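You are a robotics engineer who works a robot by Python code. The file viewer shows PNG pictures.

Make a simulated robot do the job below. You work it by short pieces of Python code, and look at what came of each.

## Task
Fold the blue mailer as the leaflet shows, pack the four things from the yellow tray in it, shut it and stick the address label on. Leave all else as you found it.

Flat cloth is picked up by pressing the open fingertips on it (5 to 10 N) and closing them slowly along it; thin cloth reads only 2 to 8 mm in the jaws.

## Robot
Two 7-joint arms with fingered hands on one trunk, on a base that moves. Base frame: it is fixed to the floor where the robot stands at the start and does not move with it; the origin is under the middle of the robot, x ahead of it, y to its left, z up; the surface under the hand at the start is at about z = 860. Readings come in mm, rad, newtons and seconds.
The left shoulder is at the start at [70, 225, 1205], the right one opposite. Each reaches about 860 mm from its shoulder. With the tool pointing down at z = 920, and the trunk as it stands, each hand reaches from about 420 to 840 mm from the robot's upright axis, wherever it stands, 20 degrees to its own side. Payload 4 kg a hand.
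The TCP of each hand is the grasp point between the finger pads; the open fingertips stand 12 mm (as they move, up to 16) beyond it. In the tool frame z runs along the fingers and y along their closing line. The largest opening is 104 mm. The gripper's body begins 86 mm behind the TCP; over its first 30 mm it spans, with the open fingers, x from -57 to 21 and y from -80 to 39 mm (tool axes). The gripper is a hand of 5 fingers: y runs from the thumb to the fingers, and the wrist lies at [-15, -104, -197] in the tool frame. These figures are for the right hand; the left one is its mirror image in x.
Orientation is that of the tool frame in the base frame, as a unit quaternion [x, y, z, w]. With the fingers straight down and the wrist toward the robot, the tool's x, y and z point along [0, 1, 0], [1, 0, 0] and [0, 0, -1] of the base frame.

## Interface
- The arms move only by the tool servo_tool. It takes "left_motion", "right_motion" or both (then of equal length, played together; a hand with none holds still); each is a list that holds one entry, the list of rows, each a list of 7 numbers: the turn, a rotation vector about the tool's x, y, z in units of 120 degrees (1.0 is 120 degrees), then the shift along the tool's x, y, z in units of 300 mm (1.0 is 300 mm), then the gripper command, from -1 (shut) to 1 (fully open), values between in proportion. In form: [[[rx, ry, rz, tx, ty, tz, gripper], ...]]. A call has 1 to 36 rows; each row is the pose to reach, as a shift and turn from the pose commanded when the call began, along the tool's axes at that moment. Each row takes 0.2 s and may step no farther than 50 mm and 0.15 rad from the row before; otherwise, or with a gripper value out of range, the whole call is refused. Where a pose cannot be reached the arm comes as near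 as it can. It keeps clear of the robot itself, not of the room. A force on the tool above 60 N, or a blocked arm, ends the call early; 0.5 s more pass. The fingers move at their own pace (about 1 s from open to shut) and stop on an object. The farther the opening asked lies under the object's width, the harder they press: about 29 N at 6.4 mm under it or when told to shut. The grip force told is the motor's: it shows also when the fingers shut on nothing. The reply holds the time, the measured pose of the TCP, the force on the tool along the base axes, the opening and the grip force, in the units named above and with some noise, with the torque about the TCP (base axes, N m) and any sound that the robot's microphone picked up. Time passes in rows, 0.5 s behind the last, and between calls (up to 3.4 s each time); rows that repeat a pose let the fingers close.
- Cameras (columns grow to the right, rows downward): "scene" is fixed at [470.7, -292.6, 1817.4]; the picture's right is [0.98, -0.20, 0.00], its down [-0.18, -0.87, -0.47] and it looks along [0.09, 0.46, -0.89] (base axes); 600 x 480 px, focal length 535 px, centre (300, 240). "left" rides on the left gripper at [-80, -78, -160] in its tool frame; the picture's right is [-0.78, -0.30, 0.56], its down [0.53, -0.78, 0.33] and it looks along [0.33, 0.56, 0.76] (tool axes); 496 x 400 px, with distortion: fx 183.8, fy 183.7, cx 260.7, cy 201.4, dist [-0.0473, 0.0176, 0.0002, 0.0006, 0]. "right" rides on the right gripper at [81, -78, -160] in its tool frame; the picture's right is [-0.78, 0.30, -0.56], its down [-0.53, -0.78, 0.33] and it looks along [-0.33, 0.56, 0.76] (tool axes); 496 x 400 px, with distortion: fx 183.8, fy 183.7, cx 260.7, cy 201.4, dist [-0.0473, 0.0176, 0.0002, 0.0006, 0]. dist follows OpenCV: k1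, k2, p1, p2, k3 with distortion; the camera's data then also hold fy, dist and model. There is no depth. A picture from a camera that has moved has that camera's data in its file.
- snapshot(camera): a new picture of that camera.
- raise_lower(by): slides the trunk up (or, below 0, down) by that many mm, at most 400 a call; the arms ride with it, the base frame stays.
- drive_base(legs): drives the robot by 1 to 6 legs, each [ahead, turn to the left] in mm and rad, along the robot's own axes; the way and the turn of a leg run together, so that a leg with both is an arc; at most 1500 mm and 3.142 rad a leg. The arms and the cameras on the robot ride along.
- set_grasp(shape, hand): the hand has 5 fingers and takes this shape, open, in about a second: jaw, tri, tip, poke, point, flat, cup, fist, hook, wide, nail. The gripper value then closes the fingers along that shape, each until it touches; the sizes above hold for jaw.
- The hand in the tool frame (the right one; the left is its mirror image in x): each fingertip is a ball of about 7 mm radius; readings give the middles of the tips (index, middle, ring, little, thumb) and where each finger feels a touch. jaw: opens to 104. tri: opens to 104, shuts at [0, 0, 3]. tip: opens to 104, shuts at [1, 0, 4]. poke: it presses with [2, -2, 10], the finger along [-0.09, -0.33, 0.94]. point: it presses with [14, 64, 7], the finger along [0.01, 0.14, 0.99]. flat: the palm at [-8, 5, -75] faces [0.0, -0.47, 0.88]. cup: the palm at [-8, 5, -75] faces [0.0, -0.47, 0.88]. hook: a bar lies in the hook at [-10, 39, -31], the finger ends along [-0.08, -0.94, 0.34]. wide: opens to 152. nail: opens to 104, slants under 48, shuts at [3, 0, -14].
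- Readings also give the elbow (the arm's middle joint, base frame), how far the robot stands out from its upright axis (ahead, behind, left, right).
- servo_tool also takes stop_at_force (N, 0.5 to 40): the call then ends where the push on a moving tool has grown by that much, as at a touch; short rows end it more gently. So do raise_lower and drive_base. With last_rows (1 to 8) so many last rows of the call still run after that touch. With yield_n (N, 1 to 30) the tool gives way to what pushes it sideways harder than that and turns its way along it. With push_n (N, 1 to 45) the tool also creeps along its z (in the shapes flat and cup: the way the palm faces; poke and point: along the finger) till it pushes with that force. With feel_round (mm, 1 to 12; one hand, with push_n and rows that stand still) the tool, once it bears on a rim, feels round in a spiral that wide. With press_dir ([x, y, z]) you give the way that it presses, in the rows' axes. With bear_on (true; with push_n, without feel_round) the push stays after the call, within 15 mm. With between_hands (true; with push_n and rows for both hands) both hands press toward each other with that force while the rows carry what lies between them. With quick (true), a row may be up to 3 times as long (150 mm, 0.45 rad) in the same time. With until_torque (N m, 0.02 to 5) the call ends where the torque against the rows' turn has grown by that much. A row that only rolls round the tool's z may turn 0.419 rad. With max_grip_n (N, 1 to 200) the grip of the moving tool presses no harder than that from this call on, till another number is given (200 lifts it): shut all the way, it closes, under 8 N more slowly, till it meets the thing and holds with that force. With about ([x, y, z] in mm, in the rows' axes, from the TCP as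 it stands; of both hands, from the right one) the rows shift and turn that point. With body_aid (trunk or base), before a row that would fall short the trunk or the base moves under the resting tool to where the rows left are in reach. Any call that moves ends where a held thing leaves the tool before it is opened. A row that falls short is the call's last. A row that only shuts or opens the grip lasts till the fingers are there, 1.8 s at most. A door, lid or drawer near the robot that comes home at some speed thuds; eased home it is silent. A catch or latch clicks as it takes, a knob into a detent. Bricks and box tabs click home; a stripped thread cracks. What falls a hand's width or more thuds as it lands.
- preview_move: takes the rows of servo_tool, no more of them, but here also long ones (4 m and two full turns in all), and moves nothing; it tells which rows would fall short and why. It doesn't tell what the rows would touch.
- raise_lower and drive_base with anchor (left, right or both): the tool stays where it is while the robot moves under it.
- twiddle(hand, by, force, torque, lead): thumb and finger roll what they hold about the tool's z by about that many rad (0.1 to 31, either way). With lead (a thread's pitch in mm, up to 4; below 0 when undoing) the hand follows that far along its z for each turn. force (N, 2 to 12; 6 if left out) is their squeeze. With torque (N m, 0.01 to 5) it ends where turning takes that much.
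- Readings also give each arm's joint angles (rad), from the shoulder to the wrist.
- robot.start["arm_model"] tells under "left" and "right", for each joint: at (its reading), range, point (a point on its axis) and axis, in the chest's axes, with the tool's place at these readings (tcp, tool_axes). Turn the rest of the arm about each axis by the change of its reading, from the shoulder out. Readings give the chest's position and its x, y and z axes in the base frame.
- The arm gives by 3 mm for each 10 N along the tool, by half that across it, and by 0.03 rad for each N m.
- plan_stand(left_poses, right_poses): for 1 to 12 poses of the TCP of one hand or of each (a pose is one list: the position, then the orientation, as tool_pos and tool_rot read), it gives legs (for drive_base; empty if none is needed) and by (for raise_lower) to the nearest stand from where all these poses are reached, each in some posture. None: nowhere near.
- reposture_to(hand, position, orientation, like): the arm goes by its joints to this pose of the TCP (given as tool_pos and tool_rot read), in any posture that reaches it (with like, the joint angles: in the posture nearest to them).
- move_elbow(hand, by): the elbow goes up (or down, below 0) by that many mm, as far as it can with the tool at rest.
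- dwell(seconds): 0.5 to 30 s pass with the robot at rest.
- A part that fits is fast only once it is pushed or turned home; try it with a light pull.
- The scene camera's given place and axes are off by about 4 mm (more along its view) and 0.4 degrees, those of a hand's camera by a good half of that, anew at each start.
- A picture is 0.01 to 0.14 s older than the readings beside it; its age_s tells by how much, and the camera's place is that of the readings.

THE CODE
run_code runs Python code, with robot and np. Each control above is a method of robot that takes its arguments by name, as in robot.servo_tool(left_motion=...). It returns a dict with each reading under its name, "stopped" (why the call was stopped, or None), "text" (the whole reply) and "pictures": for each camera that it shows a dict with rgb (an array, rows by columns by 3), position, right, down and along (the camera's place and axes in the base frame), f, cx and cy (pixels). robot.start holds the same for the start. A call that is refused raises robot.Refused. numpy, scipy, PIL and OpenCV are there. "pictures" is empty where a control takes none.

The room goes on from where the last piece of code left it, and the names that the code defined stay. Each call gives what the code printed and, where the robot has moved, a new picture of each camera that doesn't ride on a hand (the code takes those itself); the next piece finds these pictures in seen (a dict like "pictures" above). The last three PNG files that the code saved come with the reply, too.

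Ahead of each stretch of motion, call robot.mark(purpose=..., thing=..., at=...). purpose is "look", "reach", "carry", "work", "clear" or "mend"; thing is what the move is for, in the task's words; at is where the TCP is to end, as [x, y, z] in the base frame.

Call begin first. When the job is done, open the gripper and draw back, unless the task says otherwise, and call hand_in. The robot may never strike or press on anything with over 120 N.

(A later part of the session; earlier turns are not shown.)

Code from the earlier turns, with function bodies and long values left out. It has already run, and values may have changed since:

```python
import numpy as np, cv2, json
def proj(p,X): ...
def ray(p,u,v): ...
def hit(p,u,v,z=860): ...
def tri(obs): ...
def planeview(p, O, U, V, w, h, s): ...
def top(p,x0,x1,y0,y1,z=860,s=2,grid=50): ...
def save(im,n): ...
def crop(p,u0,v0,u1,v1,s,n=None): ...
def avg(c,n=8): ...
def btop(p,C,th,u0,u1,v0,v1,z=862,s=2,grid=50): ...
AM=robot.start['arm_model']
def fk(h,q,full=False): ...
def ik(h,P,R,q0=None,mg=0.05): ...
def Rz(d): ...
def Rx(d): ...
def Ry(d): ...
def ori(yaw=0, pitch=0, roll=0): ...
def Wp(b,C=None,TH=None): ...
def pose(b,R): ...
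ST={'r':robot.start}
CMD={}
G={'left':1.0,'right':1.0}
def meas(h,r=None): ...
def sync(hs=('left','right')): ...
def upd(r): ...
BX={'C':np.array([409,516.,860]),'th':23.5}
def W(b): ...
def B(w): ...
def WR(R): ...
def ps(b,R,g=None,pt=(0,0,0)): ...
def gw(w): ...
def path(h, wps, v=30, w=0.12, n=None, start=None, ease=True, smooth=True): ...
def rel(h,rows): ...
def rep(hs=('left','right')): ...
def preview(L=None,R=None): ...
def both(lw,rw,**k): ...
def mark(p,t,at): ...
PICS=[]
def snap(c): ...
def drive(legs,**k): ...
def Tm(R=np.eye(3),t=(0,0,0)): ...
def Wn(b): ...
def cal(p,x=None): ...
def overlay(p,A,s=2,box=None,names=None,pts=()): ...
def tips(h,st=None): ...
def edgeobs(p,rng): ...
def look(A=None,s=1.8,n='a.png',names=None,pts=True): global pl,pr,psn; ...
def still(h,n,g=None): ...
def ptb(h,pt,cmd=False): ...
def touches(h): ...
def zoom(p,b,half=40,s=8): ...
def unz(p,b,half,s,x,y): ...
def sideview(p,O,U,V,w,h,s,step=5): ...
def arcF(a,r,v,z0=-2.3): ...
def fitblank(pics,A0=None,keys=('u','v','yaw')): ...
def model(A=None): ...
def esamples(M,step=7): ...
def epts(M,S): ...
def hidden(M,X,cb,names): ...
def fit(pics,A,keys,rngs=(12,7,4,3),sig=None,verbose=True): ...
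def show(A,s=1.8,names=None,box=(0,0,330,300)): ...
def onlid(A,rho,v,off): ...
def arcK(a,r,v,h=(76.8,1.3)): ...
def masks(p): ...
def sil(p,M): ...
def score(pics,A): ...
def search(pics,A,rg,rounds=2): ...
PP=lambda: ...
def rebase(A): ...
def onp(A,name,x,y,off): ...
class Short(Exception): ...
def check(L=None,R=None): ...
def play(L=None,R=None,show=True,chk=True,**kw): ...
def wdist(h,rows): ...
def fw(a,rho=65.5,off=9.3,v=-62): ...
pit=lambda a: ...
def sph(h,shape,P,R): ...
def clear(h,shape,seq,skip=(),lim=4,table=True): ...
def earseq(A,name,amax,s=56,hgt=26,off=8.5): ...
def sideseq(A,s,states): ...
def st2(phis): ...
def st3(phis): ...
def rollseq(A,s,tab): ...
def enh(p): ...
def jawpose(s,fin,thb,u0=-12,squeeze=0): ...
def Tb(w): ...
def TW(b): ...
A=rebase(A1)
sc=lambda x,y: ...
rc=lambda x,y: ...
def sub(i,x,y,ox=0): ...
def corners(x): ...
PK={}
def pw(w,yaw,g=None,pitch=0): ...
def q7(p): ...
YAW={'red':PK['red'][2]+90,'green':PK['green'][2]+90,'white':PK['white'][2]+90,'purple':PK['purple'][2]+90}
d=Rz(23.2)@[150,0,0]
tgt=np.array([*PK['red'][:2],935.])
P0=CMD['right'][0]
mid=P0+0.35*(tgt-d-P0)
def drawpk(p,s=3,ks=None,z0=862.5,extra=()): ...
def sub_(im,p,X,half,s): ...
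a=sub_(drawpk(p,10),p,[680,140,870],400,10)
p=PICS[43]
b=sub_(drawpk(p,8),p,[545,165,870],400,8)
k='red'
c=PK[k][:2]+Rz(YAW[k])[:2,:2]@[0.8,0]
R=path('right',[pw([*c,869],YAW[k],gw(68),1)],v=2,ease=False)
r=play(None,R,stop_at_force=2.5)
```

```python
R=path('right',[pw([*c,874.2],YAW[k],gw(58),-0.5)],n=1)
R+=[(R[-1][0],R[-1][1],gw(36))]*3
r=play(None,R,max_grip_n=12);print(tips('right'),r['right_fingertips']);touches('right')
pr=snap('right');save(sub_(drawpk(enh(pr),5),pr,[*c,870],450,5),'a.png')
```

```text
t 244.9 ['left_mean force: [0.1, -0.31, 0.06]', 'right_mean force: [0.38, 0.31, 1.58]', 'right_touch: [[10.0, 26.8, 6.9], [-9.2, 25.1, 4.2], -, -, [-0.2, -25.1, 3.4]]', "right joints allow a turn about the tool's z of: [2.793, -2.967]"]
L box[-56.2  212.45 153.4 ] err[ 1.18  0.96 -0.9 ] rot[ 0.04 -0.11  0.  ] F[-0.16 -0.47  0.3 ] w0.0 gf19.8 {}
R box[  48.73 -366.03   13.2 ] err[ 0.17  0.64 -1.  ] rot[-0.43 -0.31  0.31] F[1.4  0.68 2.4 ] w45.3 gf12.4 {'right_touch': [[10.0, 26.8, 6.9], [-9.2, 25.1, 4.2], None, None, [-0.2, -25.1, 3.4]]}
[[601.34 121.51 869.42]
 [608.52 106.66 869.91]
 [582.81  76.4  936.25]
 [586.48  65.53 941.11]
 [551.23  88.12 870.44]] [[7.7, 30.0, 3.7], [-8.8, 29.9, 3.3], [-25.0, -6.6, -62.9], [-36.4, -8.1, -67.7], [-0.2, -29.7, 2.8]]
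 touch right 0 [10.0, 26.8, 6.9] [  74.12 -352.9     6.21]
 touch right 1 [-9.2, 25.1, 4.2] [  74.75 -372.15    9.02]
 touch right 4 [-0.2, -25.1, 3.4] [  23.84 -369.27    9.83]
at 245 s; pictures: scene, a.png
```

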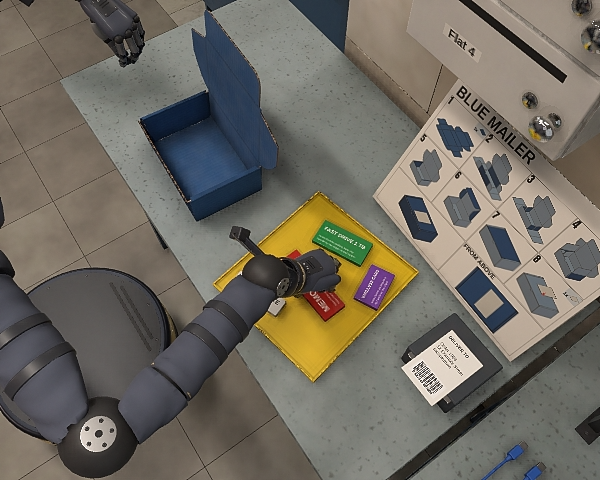

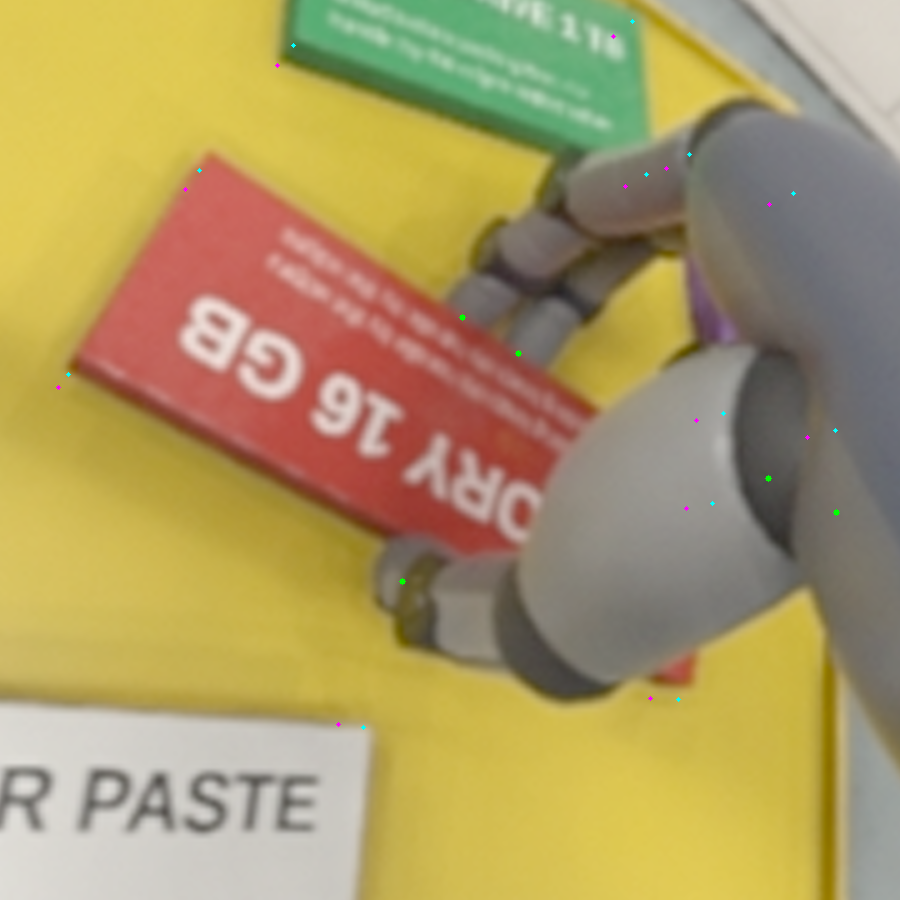

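```python
b0=B(CMD['right'][0]);y0=YAW['red']-BX['th']
mark('carry','red memory pack into the mailer',W([3,-27,13.5]))
R=path('right',[ps(b0+[0,0,22],ori(y0,-0.5)),ps([25,-330,85],ori(y0*0.8)),ps([0,-250,116],ori(y0*0.5)),ps([0,-60,116],ori(0)),ps([2,-27,96],ori(0)),ps([3,-27,45],ori(0,-0.5))],v=32)
r=play(None,R);touches('right')
look(A)
```

```text
t 248.5 ['right_touch: [[8.5, 24.7, 4.3], [-8.4, 24.7, 4.3], -, -, [1.3, -24.7, 3.1]]', "right joints allow a turn about the tool's z of: [0.349, -4.189]"]
L box[-55.95 212.26 153.4 ] err[ 1.43  0.77 -0.9 ] rot[ 0.04 -0.11  0.  ] F[-0.21  0.6   0.3 ] w0.0 gf20.4 {}
R box[  4.27 -25.72  44.6 ] err[ 1.27  1.28 -0.4 ] rot[-0.15 -0.11 -0.06] F[-0.36  1.08 -1.3 ] w44.9 gf12.9 {'right_touch': [[8.5, 24.7, 4.3], [-8.4, 24.7, 4.3], None, None, [1.3, -24.7, 3.1]]}
 touch right 0 [8.5, 24.7, 4.3] [ 28.93 -17.2   40.14]
 touch right 1 [-8.4, 24.7, 4.3] [ 28.95 -34.1   40.17]
 touch right 4 [1.3, -24.7, 3.1] [-20.45 -24.46  41.65]
at 248 s; pictures: scene, a.png
```

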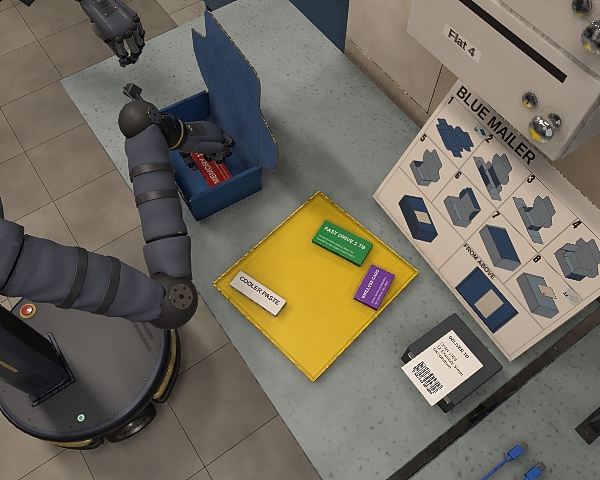

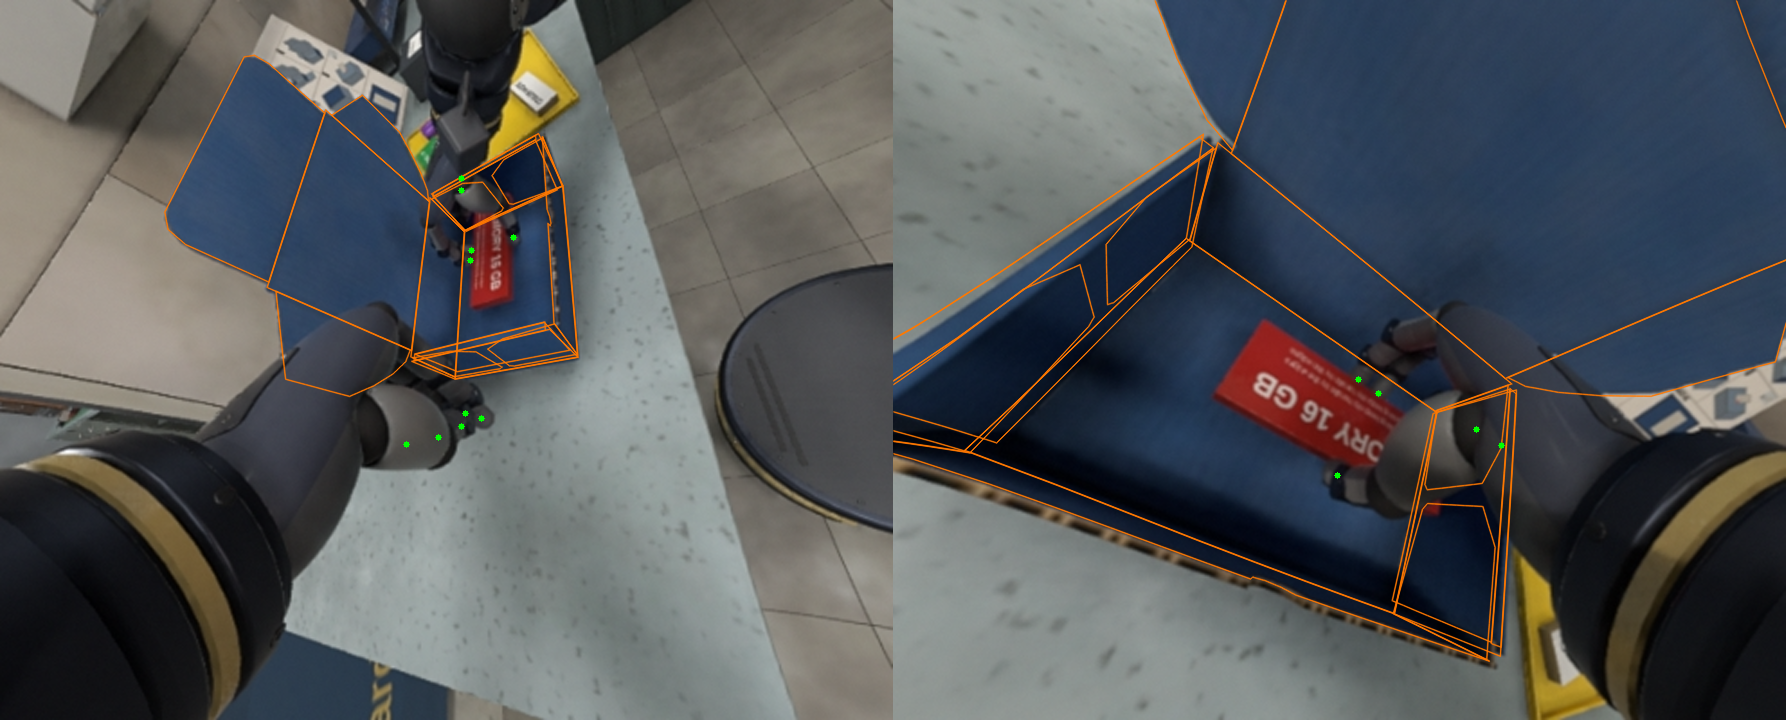

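```python
R=path('right',[ps([2,-28,13.8],ori(0,-0.5))],v=11)
R+=[(R[-1][0],R[-1][1],gw(60))]*2
r=play(None,R);touches('right')
k='green';c=PK[k][:2]+Rz(YAW[k])[:2,:2]@[-2,5];yb=YAW[k]-BX['th']
mark('reach','green drive pack in the yellow tray',[*c,874])
R=path('right',[ps([0,-28,85],ori(0),gw(60)),ps([-4,-70,112],ori(3),gw(62)),ps([0,-200,112],ori(12),gw(64)),ps([70,-290,85],ori(yb*0.8),gw(66)),pw([*c,900],YAW[k],gw(66),-0.5)],v=38)
r=play(None,R)
look(A);save(sub_(drawpk(enh(pr),5),pr,[*c,870],450,5),'b.png')
save(btop(cal(pr),[*PK[k][:2]],np.radians(YAW[k]),-70,90,-100,100,z=872.5,s=4,grid=10),'c.png')
```

```text
t 251.1 ['left_mean force: [0.32, -0.38, 0.23]', 'right_mean force: [-0.84, -1.01, 3.6]', 'right_touch: [-, [-11.0, 38.1, 12.2], -, -, -]', "right joints allow a turn about the tool's z of: [0.524, -4.189]"]
L box[-56.55 212.36 153.6 ] err[ 0.83  0.87 -0.7 ] rot[0. 0. 0.] F[ 0.23  0.98 -0.7 ] w0.0 gf19.8 {}
R box[  2.81 -28.71  14.7 ] err[ 0.81 -0.71  0.9 ] rot[-0.41 -0.07  0.09] F[-0.32 -0.31  4.1 ] w60.7 gf0.1 {'right_touch': [None, [-11.0, 38.1, 12.2], None, None, None]}
 touch right 1 [-11.0, 38.1, 12.2] [ 40.87 -39.79   2.45]
t 254.5 ["right joints allow a turn about the tool's z of: [2.793, -1.047]"]
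L box[-56.23 212.36 153.5 ] err[ 1.15  0.87 -0.8 ] rot[ 0.04 -0.11  0.  ] F[ 0.31 -0.64  0.  ] w0.0 gf20.2 {}
R box[ 147.53 -317.12   41.5 ] err[-1.99  1.13  1.5 ] rot[-0.07 -0.16  0.16] F[-0.07 -0.82 -0.5 ] w63.5 gf0.1 {}
at 254 s; pictures: scene, a.png, b.png, c.png
```

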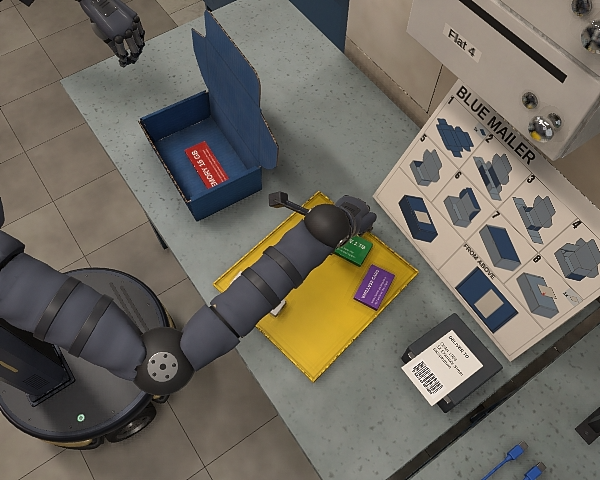

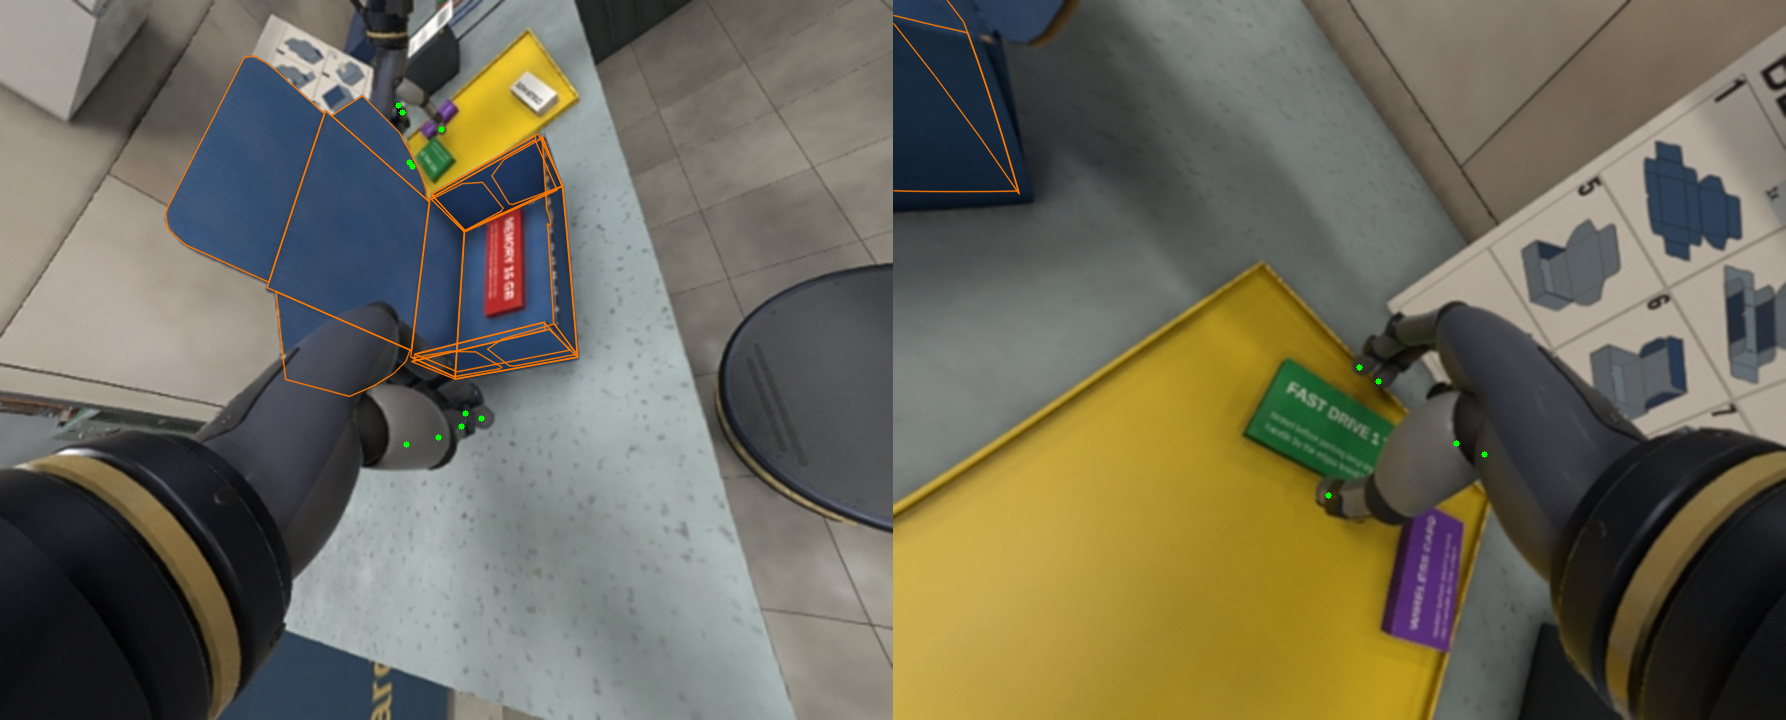

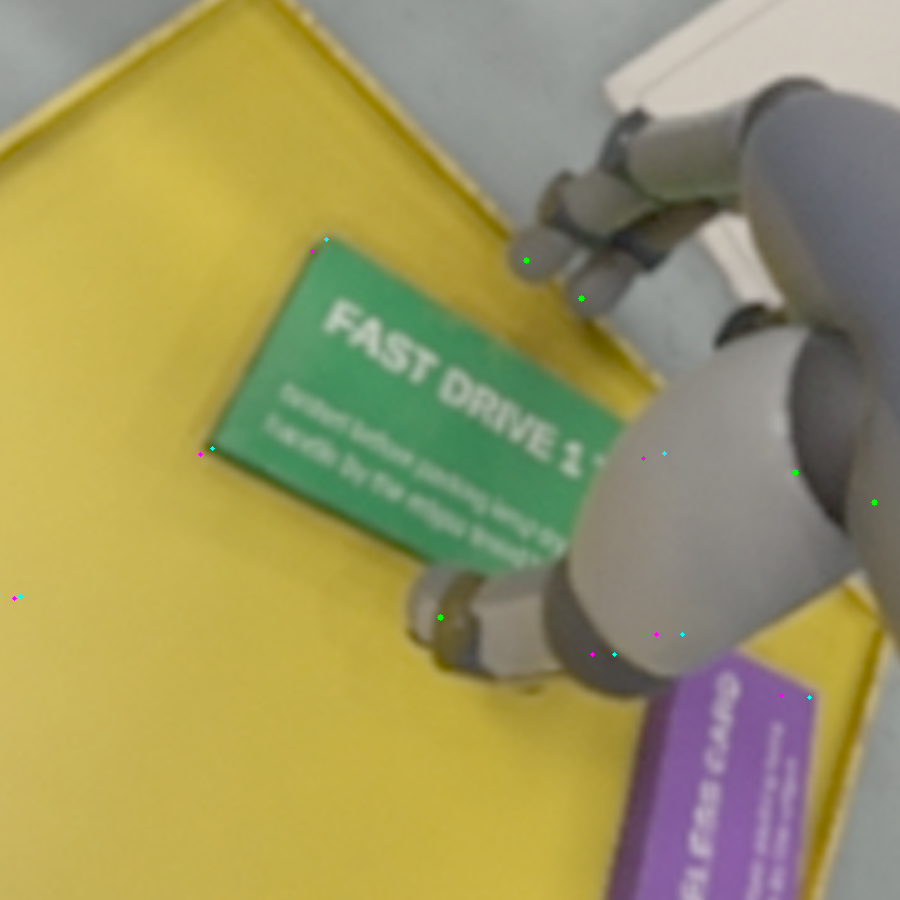

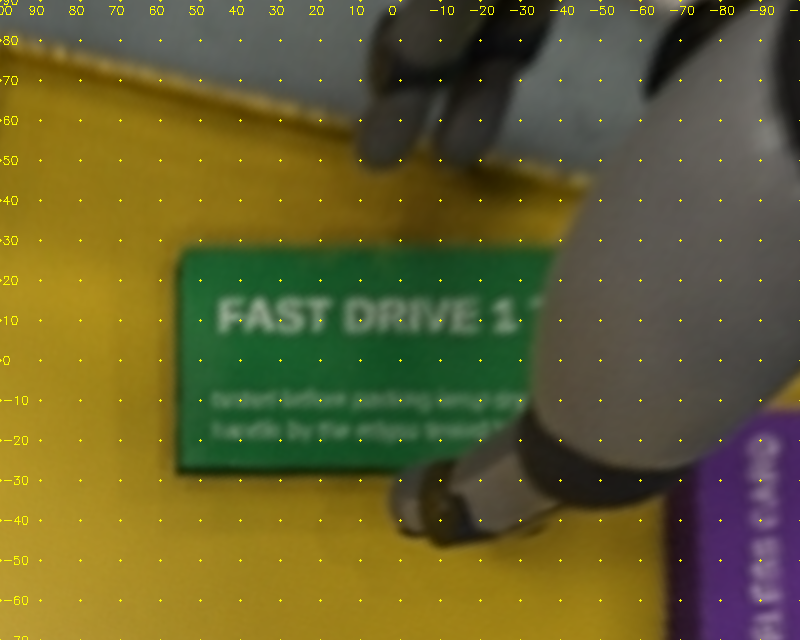

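```python
k='green';c=PK[k][:2]+Rz(YAW[k])[:2,:2]@[0.8,5]
def grab(k,c,wo,wc,z=874.2):
    R=path('right',[pw([*c,888],YAW[k],gw(wo),-0.5),pw([*c,z+0.8],YAW[k],gw(wo),-0.5)],v=7,ease=False)
    r=play(None,R,show=False,stop_at_force=5);print(r['stopped'],meas('right')[0]);touches('right')
    if meas('right')[0][2]>878: raise Exception('high')
    p=pw([*c,z],YAW[k],gw(wc),-0.5)
    r=play(None,[p]*3,max_grip_n=12);touches('right');return r
r=grab(k,c,67,40)
```

```text
None [658.5 181.5 875.8]
t 257.4 ['left_mean force: [0.05, -0.24, 0.08]', 'right_mean force: [0.27, 0.46, 2.19]', 'right_touch: [[10.2, 31.1, 5.5], [-8.3, 28.1, 4.4], -, -, [-0.1, -26.8, 4.0]]', "right joints allow a turn about the tool's z of: [2.618, -1.047]"]
L box[-56.26 212.58 153.4 ] err[ 1.12  1.09 -0.9 ] rot[ 0.04 -0.11  0.  ] F[ 0.32 -0.   -0.8 ] w0.0 gf19.9 {}
R box[ 151.84 -316.61   15.6 ] err[-0.15  0.31  1.4 ] rot[-0.18 -0.12  0.27] F[1.31 0.71 2.7 ] w49.6 gf12.0 {'right_touch': [[10.2, 31.1, 5.5], [-8.3, 28.1, 4.4], None, None, [-0.1, -26.8, 4.0]]}
 touch right 0 [10.2, 31.1, 5.5] [ 174.4  -292.94    9.9 ]
 touch right 1 [-8.3, 28.1, 4.4] [ 180.51 -310.66   11.06]
 touch right 4 [-0.1, -26.8, 4.0] [ 128.26 -329.39   11.75]
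at 257 s; pictures: scene
```

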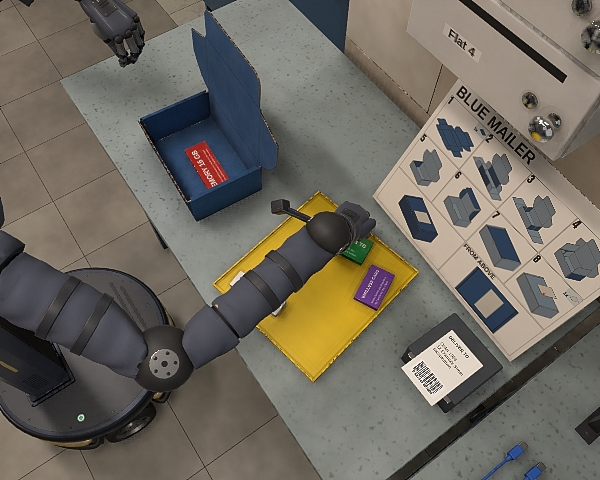

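```python
b0=B(CMD['right'][0]);y0=YAW['green']-BX['th']
mark('carry','green drive pack into the mailer',W([2,-24,24.5]))
R=path('right',[ps(b0+[0,0,24],ori(y0,-0.5)),ps([85,-300,80],ori(y0*0.8)),ps([0,-235,114],ori(y0*0.4)),ps([-2,-60,114],ori(0)),ps([1,-24,94],ori(0)),ps([1,-24,40],ori(0,-0.5))],v=32)
r=play(None,R);touches('right')
look(A)
```

```text
t 261.2 ['right_touch: [[7.9, 27.2, 3.9], [-8.3, 27.2, 4.0], -, -, [0.0, -26.7, 2.5]]', "right joints allow a turn about the tool's z of: [1.571, -4.189]"]
L box[-56.04 212.29 153.5 ] err[ 1.34  0.8  -0.8 ] rot[ 0.04 -0.11  0.  ] F[ 0.04 -1.39  0.8 ] w0.0 gf19.9 {}
R box[  0.21 -23.99  37.8 ] err[-0.79  0.01 -2.2 ] rot[-0.13 -0.26  0.1 ] F[ 0.28 -0.1  -0.6 ] w49.2 gf12.4 {'right_touch': [[7.9, 27.2, 3.9], [-8.3, 27.2, 4.0], None, None, [0.0, -26.7, 2.5]]}
 touch right 0 [7.9, 27.2, 3.9] [ 27.4  -16.16  33.69]
 touch right 1 [-8.3, 27.2, 4.0] [ 27.37 -32.36  33.66]
 touch right 4 [0.0, -26.7, 2.5] [-26.5  -23.96  35.47]
at 261 s; pictures: scene, a.png
```

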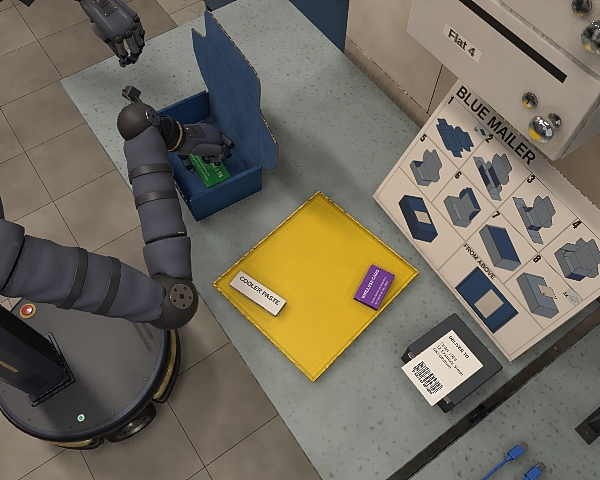

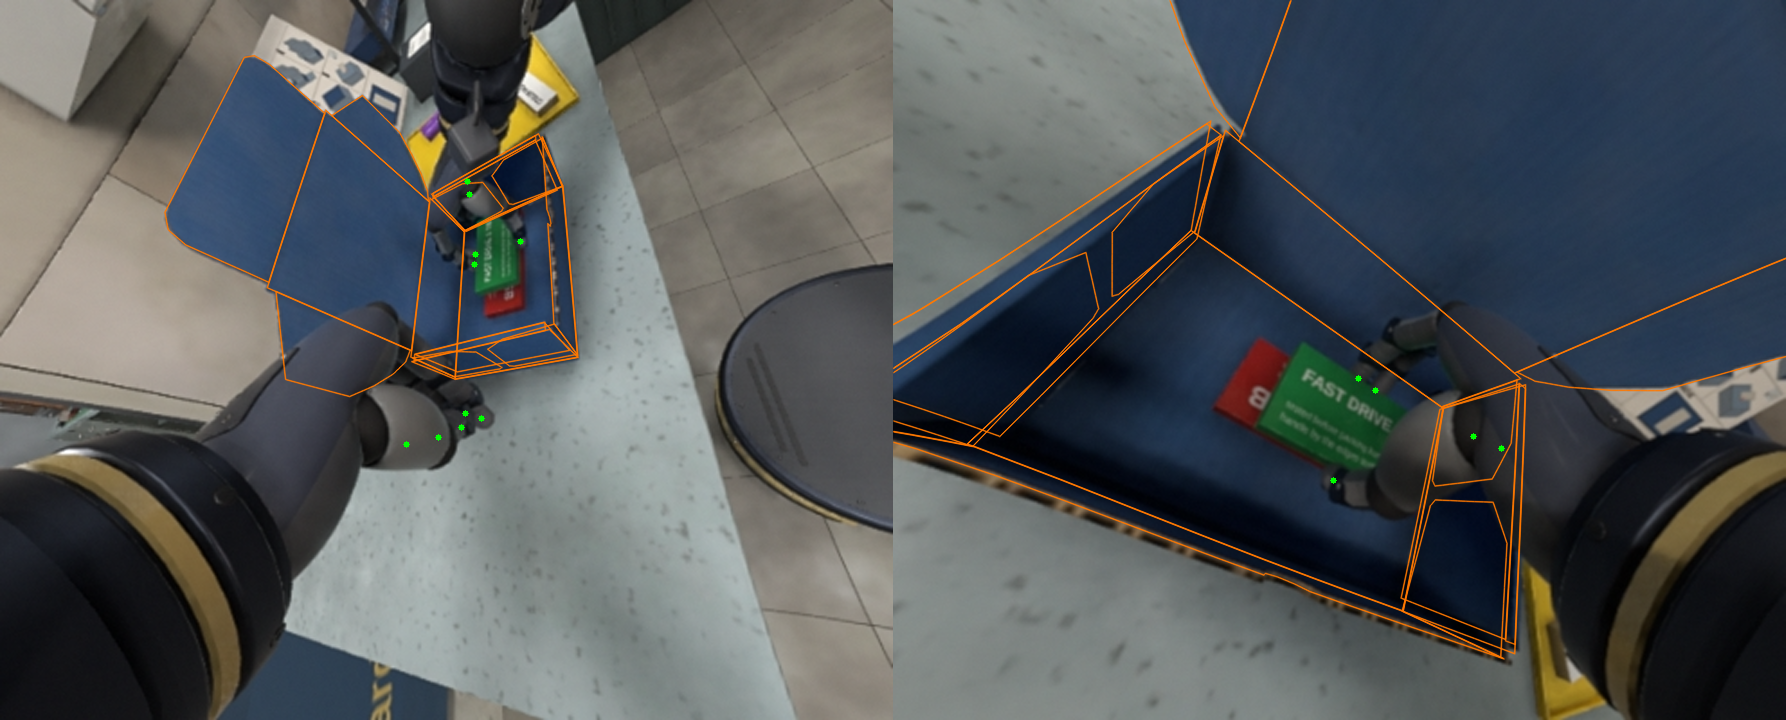

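```python
R=path('right',[ps([2,-24,23],ori(0,-0.5))],v=4,ease=False)
r=play(None,R,stop_at_force=2);touches('right')
p=CMD['right'];R=[(p[0],p[1],gw(66))]*2
play(None,R,show=False)
k='white';c=PK[k][:2].copy();yb=YAW[k]-BX['th']
mark('reach','white paste pack in the yellow tray',[*c,874])
R=path('right',[ps([0,-24,88],ori(0),gw(66)),ps([-8,-70,112],ori(3),gw(64)),ps([-20,-200,108],ori(12),gw(58)),ps([-38,-305,80],ori(yb*0.9),gw(54)),pw([*c,900],YAW[k],gw(54),-0.5)],v=38)
r=play(None,R)
look(A)
save(btop(cal(pr),[*PK[k][:2]],np.radians(YAW[k]),-70,90,-100,100,z=872.5,s=4,grid=10),'c.png')
```

```text
STOPPED: stopped in row 5 (right hand): the force on the tool changed by as much as was asked; the commanded pose now lies on the row's line, as far along as the tool got
t 262.8 ['right_touch: [[8.0, 27.4, 3.7], [-9.4, 27.2, 4.2], -, -, [-0.5, -27.2, 3.0]]', "right joints allow a turn about the tool's z of: [0.524, -4.189]", "stopped in row 5 (right hand): the force on the tool changed by as much as was asked; the commanded pose now lies on the row's line, as far along as the tool got"]
L box[-56.29 212.49 153.4 ] err[ 1.09  1.   -0.9 ] rot[ 0.04 -0.11  0.  ] F[ 0.29  0.22 -0.5 ] w0.0 gf20.2 {}
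R box[  1.67 -23.76  26.2 ] err[0. 0. 0.] rot[0. 0. 0.] F[ 1.13 -0.71  0.2 ] w49.4 gf13.1 {'right_touch': [[8.0, 27.4, 3.7], [-9.4, 27.2, 4.2], None, None, [-0.5, -27.2, 3.0]]}
 touch right 0 [8.0, 27.4, 3.7] [ 29.07 -15.85  22.28]
 touch right 1 [-9.4, 27.2, 4.2] [ 28.82 -33.26  21.87]
 touch right 4 [-0.5, -27.2, 3.0] [-25.55 -24.2   23.38]
t 267.3 ["right joints allow a turn about the tool's z of: [0.0, 0.0]"]
L box[-56.07 212.2  153.4 ] err[ 1.31  0.71 -0.9 ] rot[ 0.04 -0.11  0.  ] F[-0.25  0.19  0.  ] w0.0 gf19.7 {}
R box[ -46.42 -330.63   40.1 ] err[-1.15  0.29  0.1 ] rot[-0.24  0.01  0.08] F[0.95 0.3  0.2 ] w54.4 gf0.0 {}
at 267 s; pictures: scene, a.png, c.png
```

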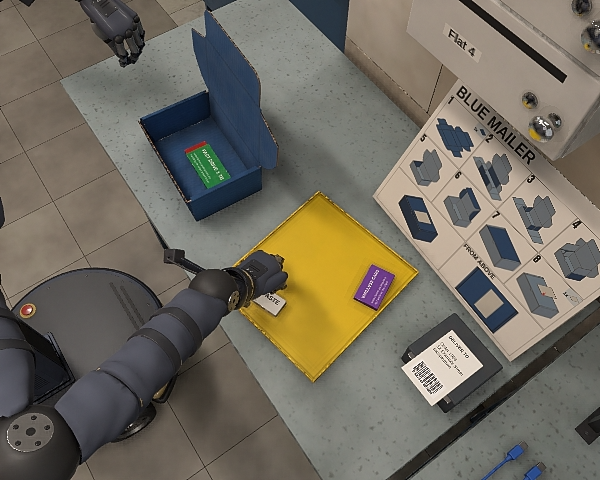

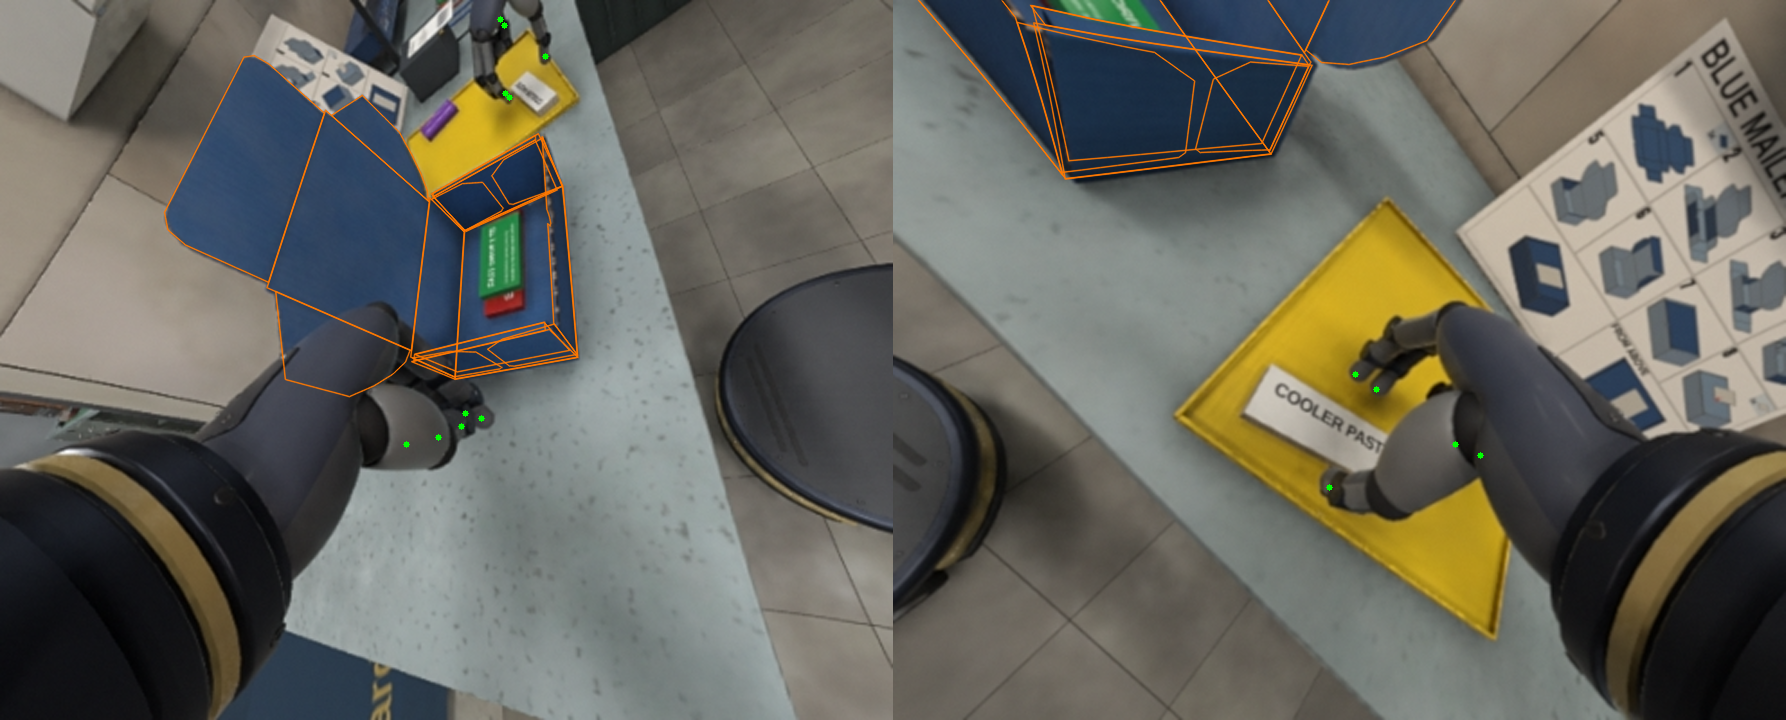

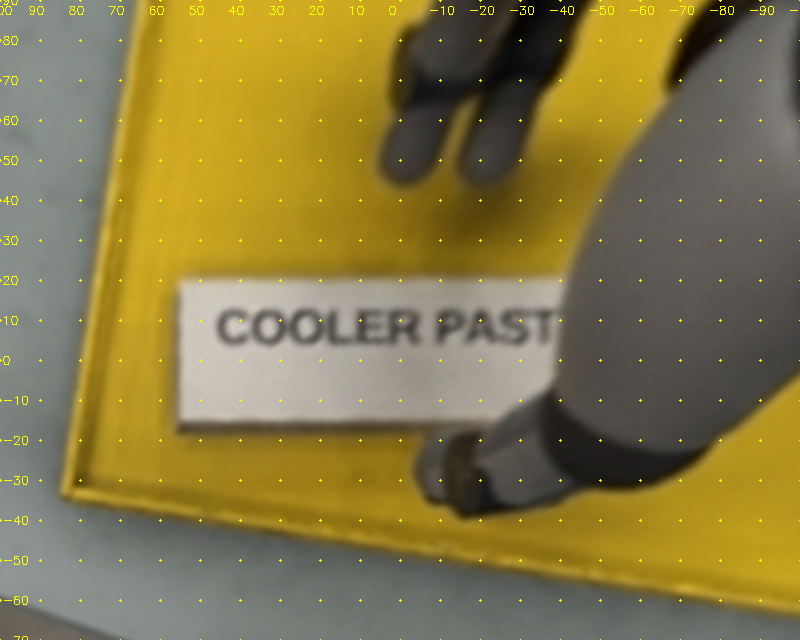

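```python
print(ST['r']['right_joint angles'],ST['r']['right_elbow'])
k='white';c=PK[k][:2]+Rz(YAW[k])[:2,:2]@[2,0]
r=grab(k,c,50,22,z=874.6)
assert 28<r['right_gripper_width']<36
b0=B(CMD['right'][0]);y0=YAW[k]-BX['th']
mark('carry','white paste pack into the mailer',W([2,-28,35]))
R=path('right',[ps(b0+[0,0,24],ori(y0,-0.5)),ps([-32,-300,85],ori(y0*0.8)),ps([-15,-225,114],ori(y0*0.4)),ps([-2,-60,114],ori(0)),ps([2,-28,96],ori(0)),ps([2,-28,46],ori(0,-0.5))],v=32)
r=play(None,R);touches('right')
look(A)
```

```text
[0.175, 1.709, -0.649, 2.068, 1.288, -0.461, 0.26] [216.6, -176.2, 1242.9]
None [479.  104.7 875.9]
t 270.3 ['left_mean force: [-0.24, 0.03, -0.17]', 'right_mean force: [0.03, 0.35, 1.09]', 'right_touch: [[9.1, 16.9, 3.8], [-8.9, 17.9, 4.9], -, -, [0.7, -18.2, 3.1]]', "right joints allow a turn about the tool's z of: [0.0, 0.0]"]
L box[-56.1  212.42 153.4 ] err[ 1.28  0.93 -0.9 ] rot[ 0.04 -0.11  0.  ] F[ 0.34 -0.23  0.  ] w0.0 gf19.7 {}
R box[ -43.22 -329.95   14.2 ] err[ 0.22  0.17 -0.4 ] rot[-0.18 -0.14  0.19] F[-0.32  0.    1.9 ] w31.2 gf12.4 {'right_touch': [[9.1, 16.9, 3.8], [-8.9, 17.9, 4.9], None, None, [0.7, -18.2, 3.1]]}
 touch right 0 [9.1, 16.9, 3.8] [ -31.36 -314.88   10.29]
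 touch right 1 [-8.9, 17.9, 4.9] [ -23.27 -330.99    9.22]
 touch right 4 [0.7, -18.2, 3.1] [ -60.2  -336.57   11.2 ]
t 273.8 ['right_touch: [[9.3, 16.9, 3.2], [-7.6, 16.4, 4.6], -, -, [-0.8, -18.5, 2.3]]', "right joints allow a turn about the tool's z of: [0.349, -4.189]"]
L box[-55.91 212.35 153.4 ] err[ 1.47  0.87 -0.9 ] rot[ 0.04 -0.11  0.  ] F[-0.45 -0.37  0.3 ] w0.0 gf20.1 {}
R box[  2.06 -28.13  46.1 ] err[ 0.06 -0.13  0.1 ] rot[0.07 0.01 0.  ] F[-0.34  0.23 -0.1 ] w31.0 gf12.2 {'right_touch': [[9.3, 16.9, 3.2], [-7.6, 16.4, 4.6], None, None, [-0.8, -18.5, 2.3]]}
 touch right 0 [9.3, 16.9, 3.2] [ 18.92 -18.83  42.73]
 touch right 1 [-7.6, 16.4, 4.6] [ 18.41 -35.73  41.33]
 touch right 4 [-0.8, -18.5, 2.3] [-16.47 -28.93  43.98]
at 274 s; pictures: scene, a.png
```

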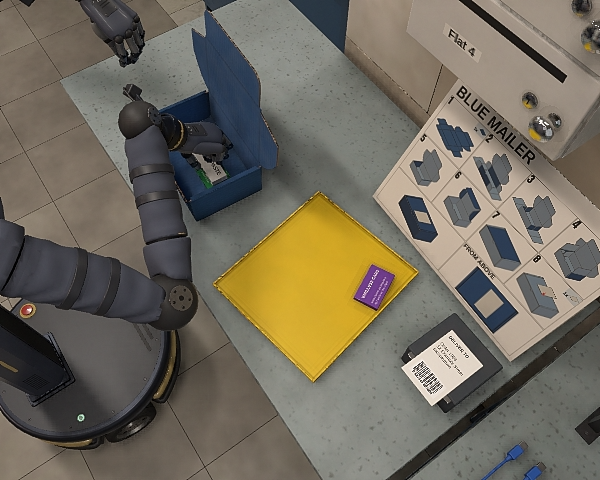

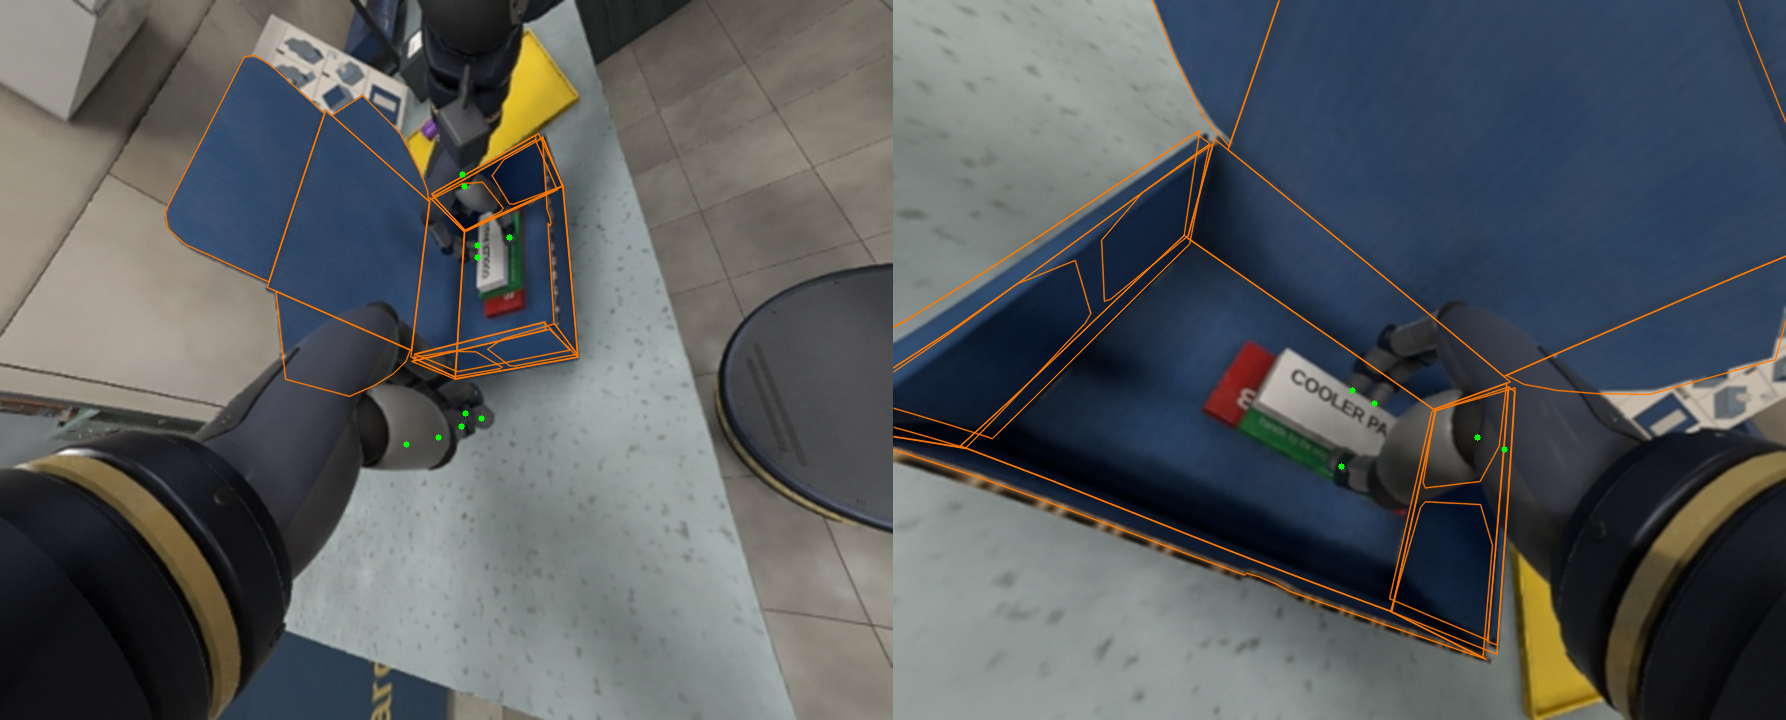

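```python
R=path('right',[ps([2,-28,32],ori(0,-0.5))],v=3.5,ease=False)
r=play(None,R,stop_at_force=2);touches('right')
p=CMD['right'];R=[(p[0]+[0,0,0.5],p[1],gw(48))]*2
play(None,R,show=False)
k='purple';c=PK[k][:2].copy();yb=YAW[k]-BX['th']
mark('reach','purple card pack in the yellow tray',[*c,874])
R=path('right',[ps([0,-28,90],ori(0),gw(50)),ps([-4,-70,112],ori(3),gw(54)),ps([0,-200,112],ori(10),gw(70)),ps([95,-370,95],ori(yb*0.8),gw(92)),pw([*c,900],YAW[k],gw(96),-0.5)],v=38)
r=play(None,R)
look(A)
save(btop(cal(pr),[*PK[k][:2]],np.radians(YAW[k]),-70,90,-100,100,z=872.5,s=4,grid=10),'c.png')
```

```text
STOPPED: stopped in row 4 (right hand): the force on the tool changed by as much as was asked; the commanded pose now lies on the row's line, as far along as the tool got
t 275.1 ['right_touch: [[9.3, 16.5, 3.8], [-8.4, 17.2, 3.9], -, -, [-0.1, -17.8, 2.1]]', "right joints allow a turn about the tool's z of: [1.571, -4.189]", "stopped in row 4 (right hand): the force on the tool changed by as much as was asked; the commanded pose now lies on the row's line, as far along as the tool got"]
L box[-56.29 212.49 153.4 ] err[ 1.09  1.   -0.9 ] rot[ 0.04 -0.11  0.  ] F[-0.25 -0.12  0.3 ] w0.0 gf19.7 {}
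R box[  2.22 -27.66  38.2 ] err[0. 0. 0.] rot[0. 0. 0.] F[-0.1  -0.28  0.7 ] w31.0 gf12.2 {'right_touch': [[9.3, 16.5, 3.8], [-8.4, 17.2, 3.9], None, None, [-0.1, -17.8, 2.1]]}
 touch right 0 [9.3, 16.5, 3.8] [ 18.69 -18.36  34.24]
 touch right 1 [-8.4, 17.2, 3.9] [ 19.38 -36.06  34.16]
 touch right 4 [-0.1, -17.8, 2.1] [-15.6  -27.76  36.26]
t 280.5 ["right joints allow a turn about the tool's z of: [2.618, -0.524]"]
L box[-55.95 212.26 153.4 ] err[ 1.43  0.77 -0.9 ] rot[ 0.04 -0.11  0.  ] F[ 0.18 -0.38  0.3 ] w0.0 gf20.3 {}
R box[ 151.35 -433.78   40.2 ] err[-1.  -0.6  0.2] rot[-0.02  0.31 -0.12] F[0.35 0.09 0.6 ] w94.6 gf0.0 {}
at 280 s; pictures: scene, a.png, c.png
```

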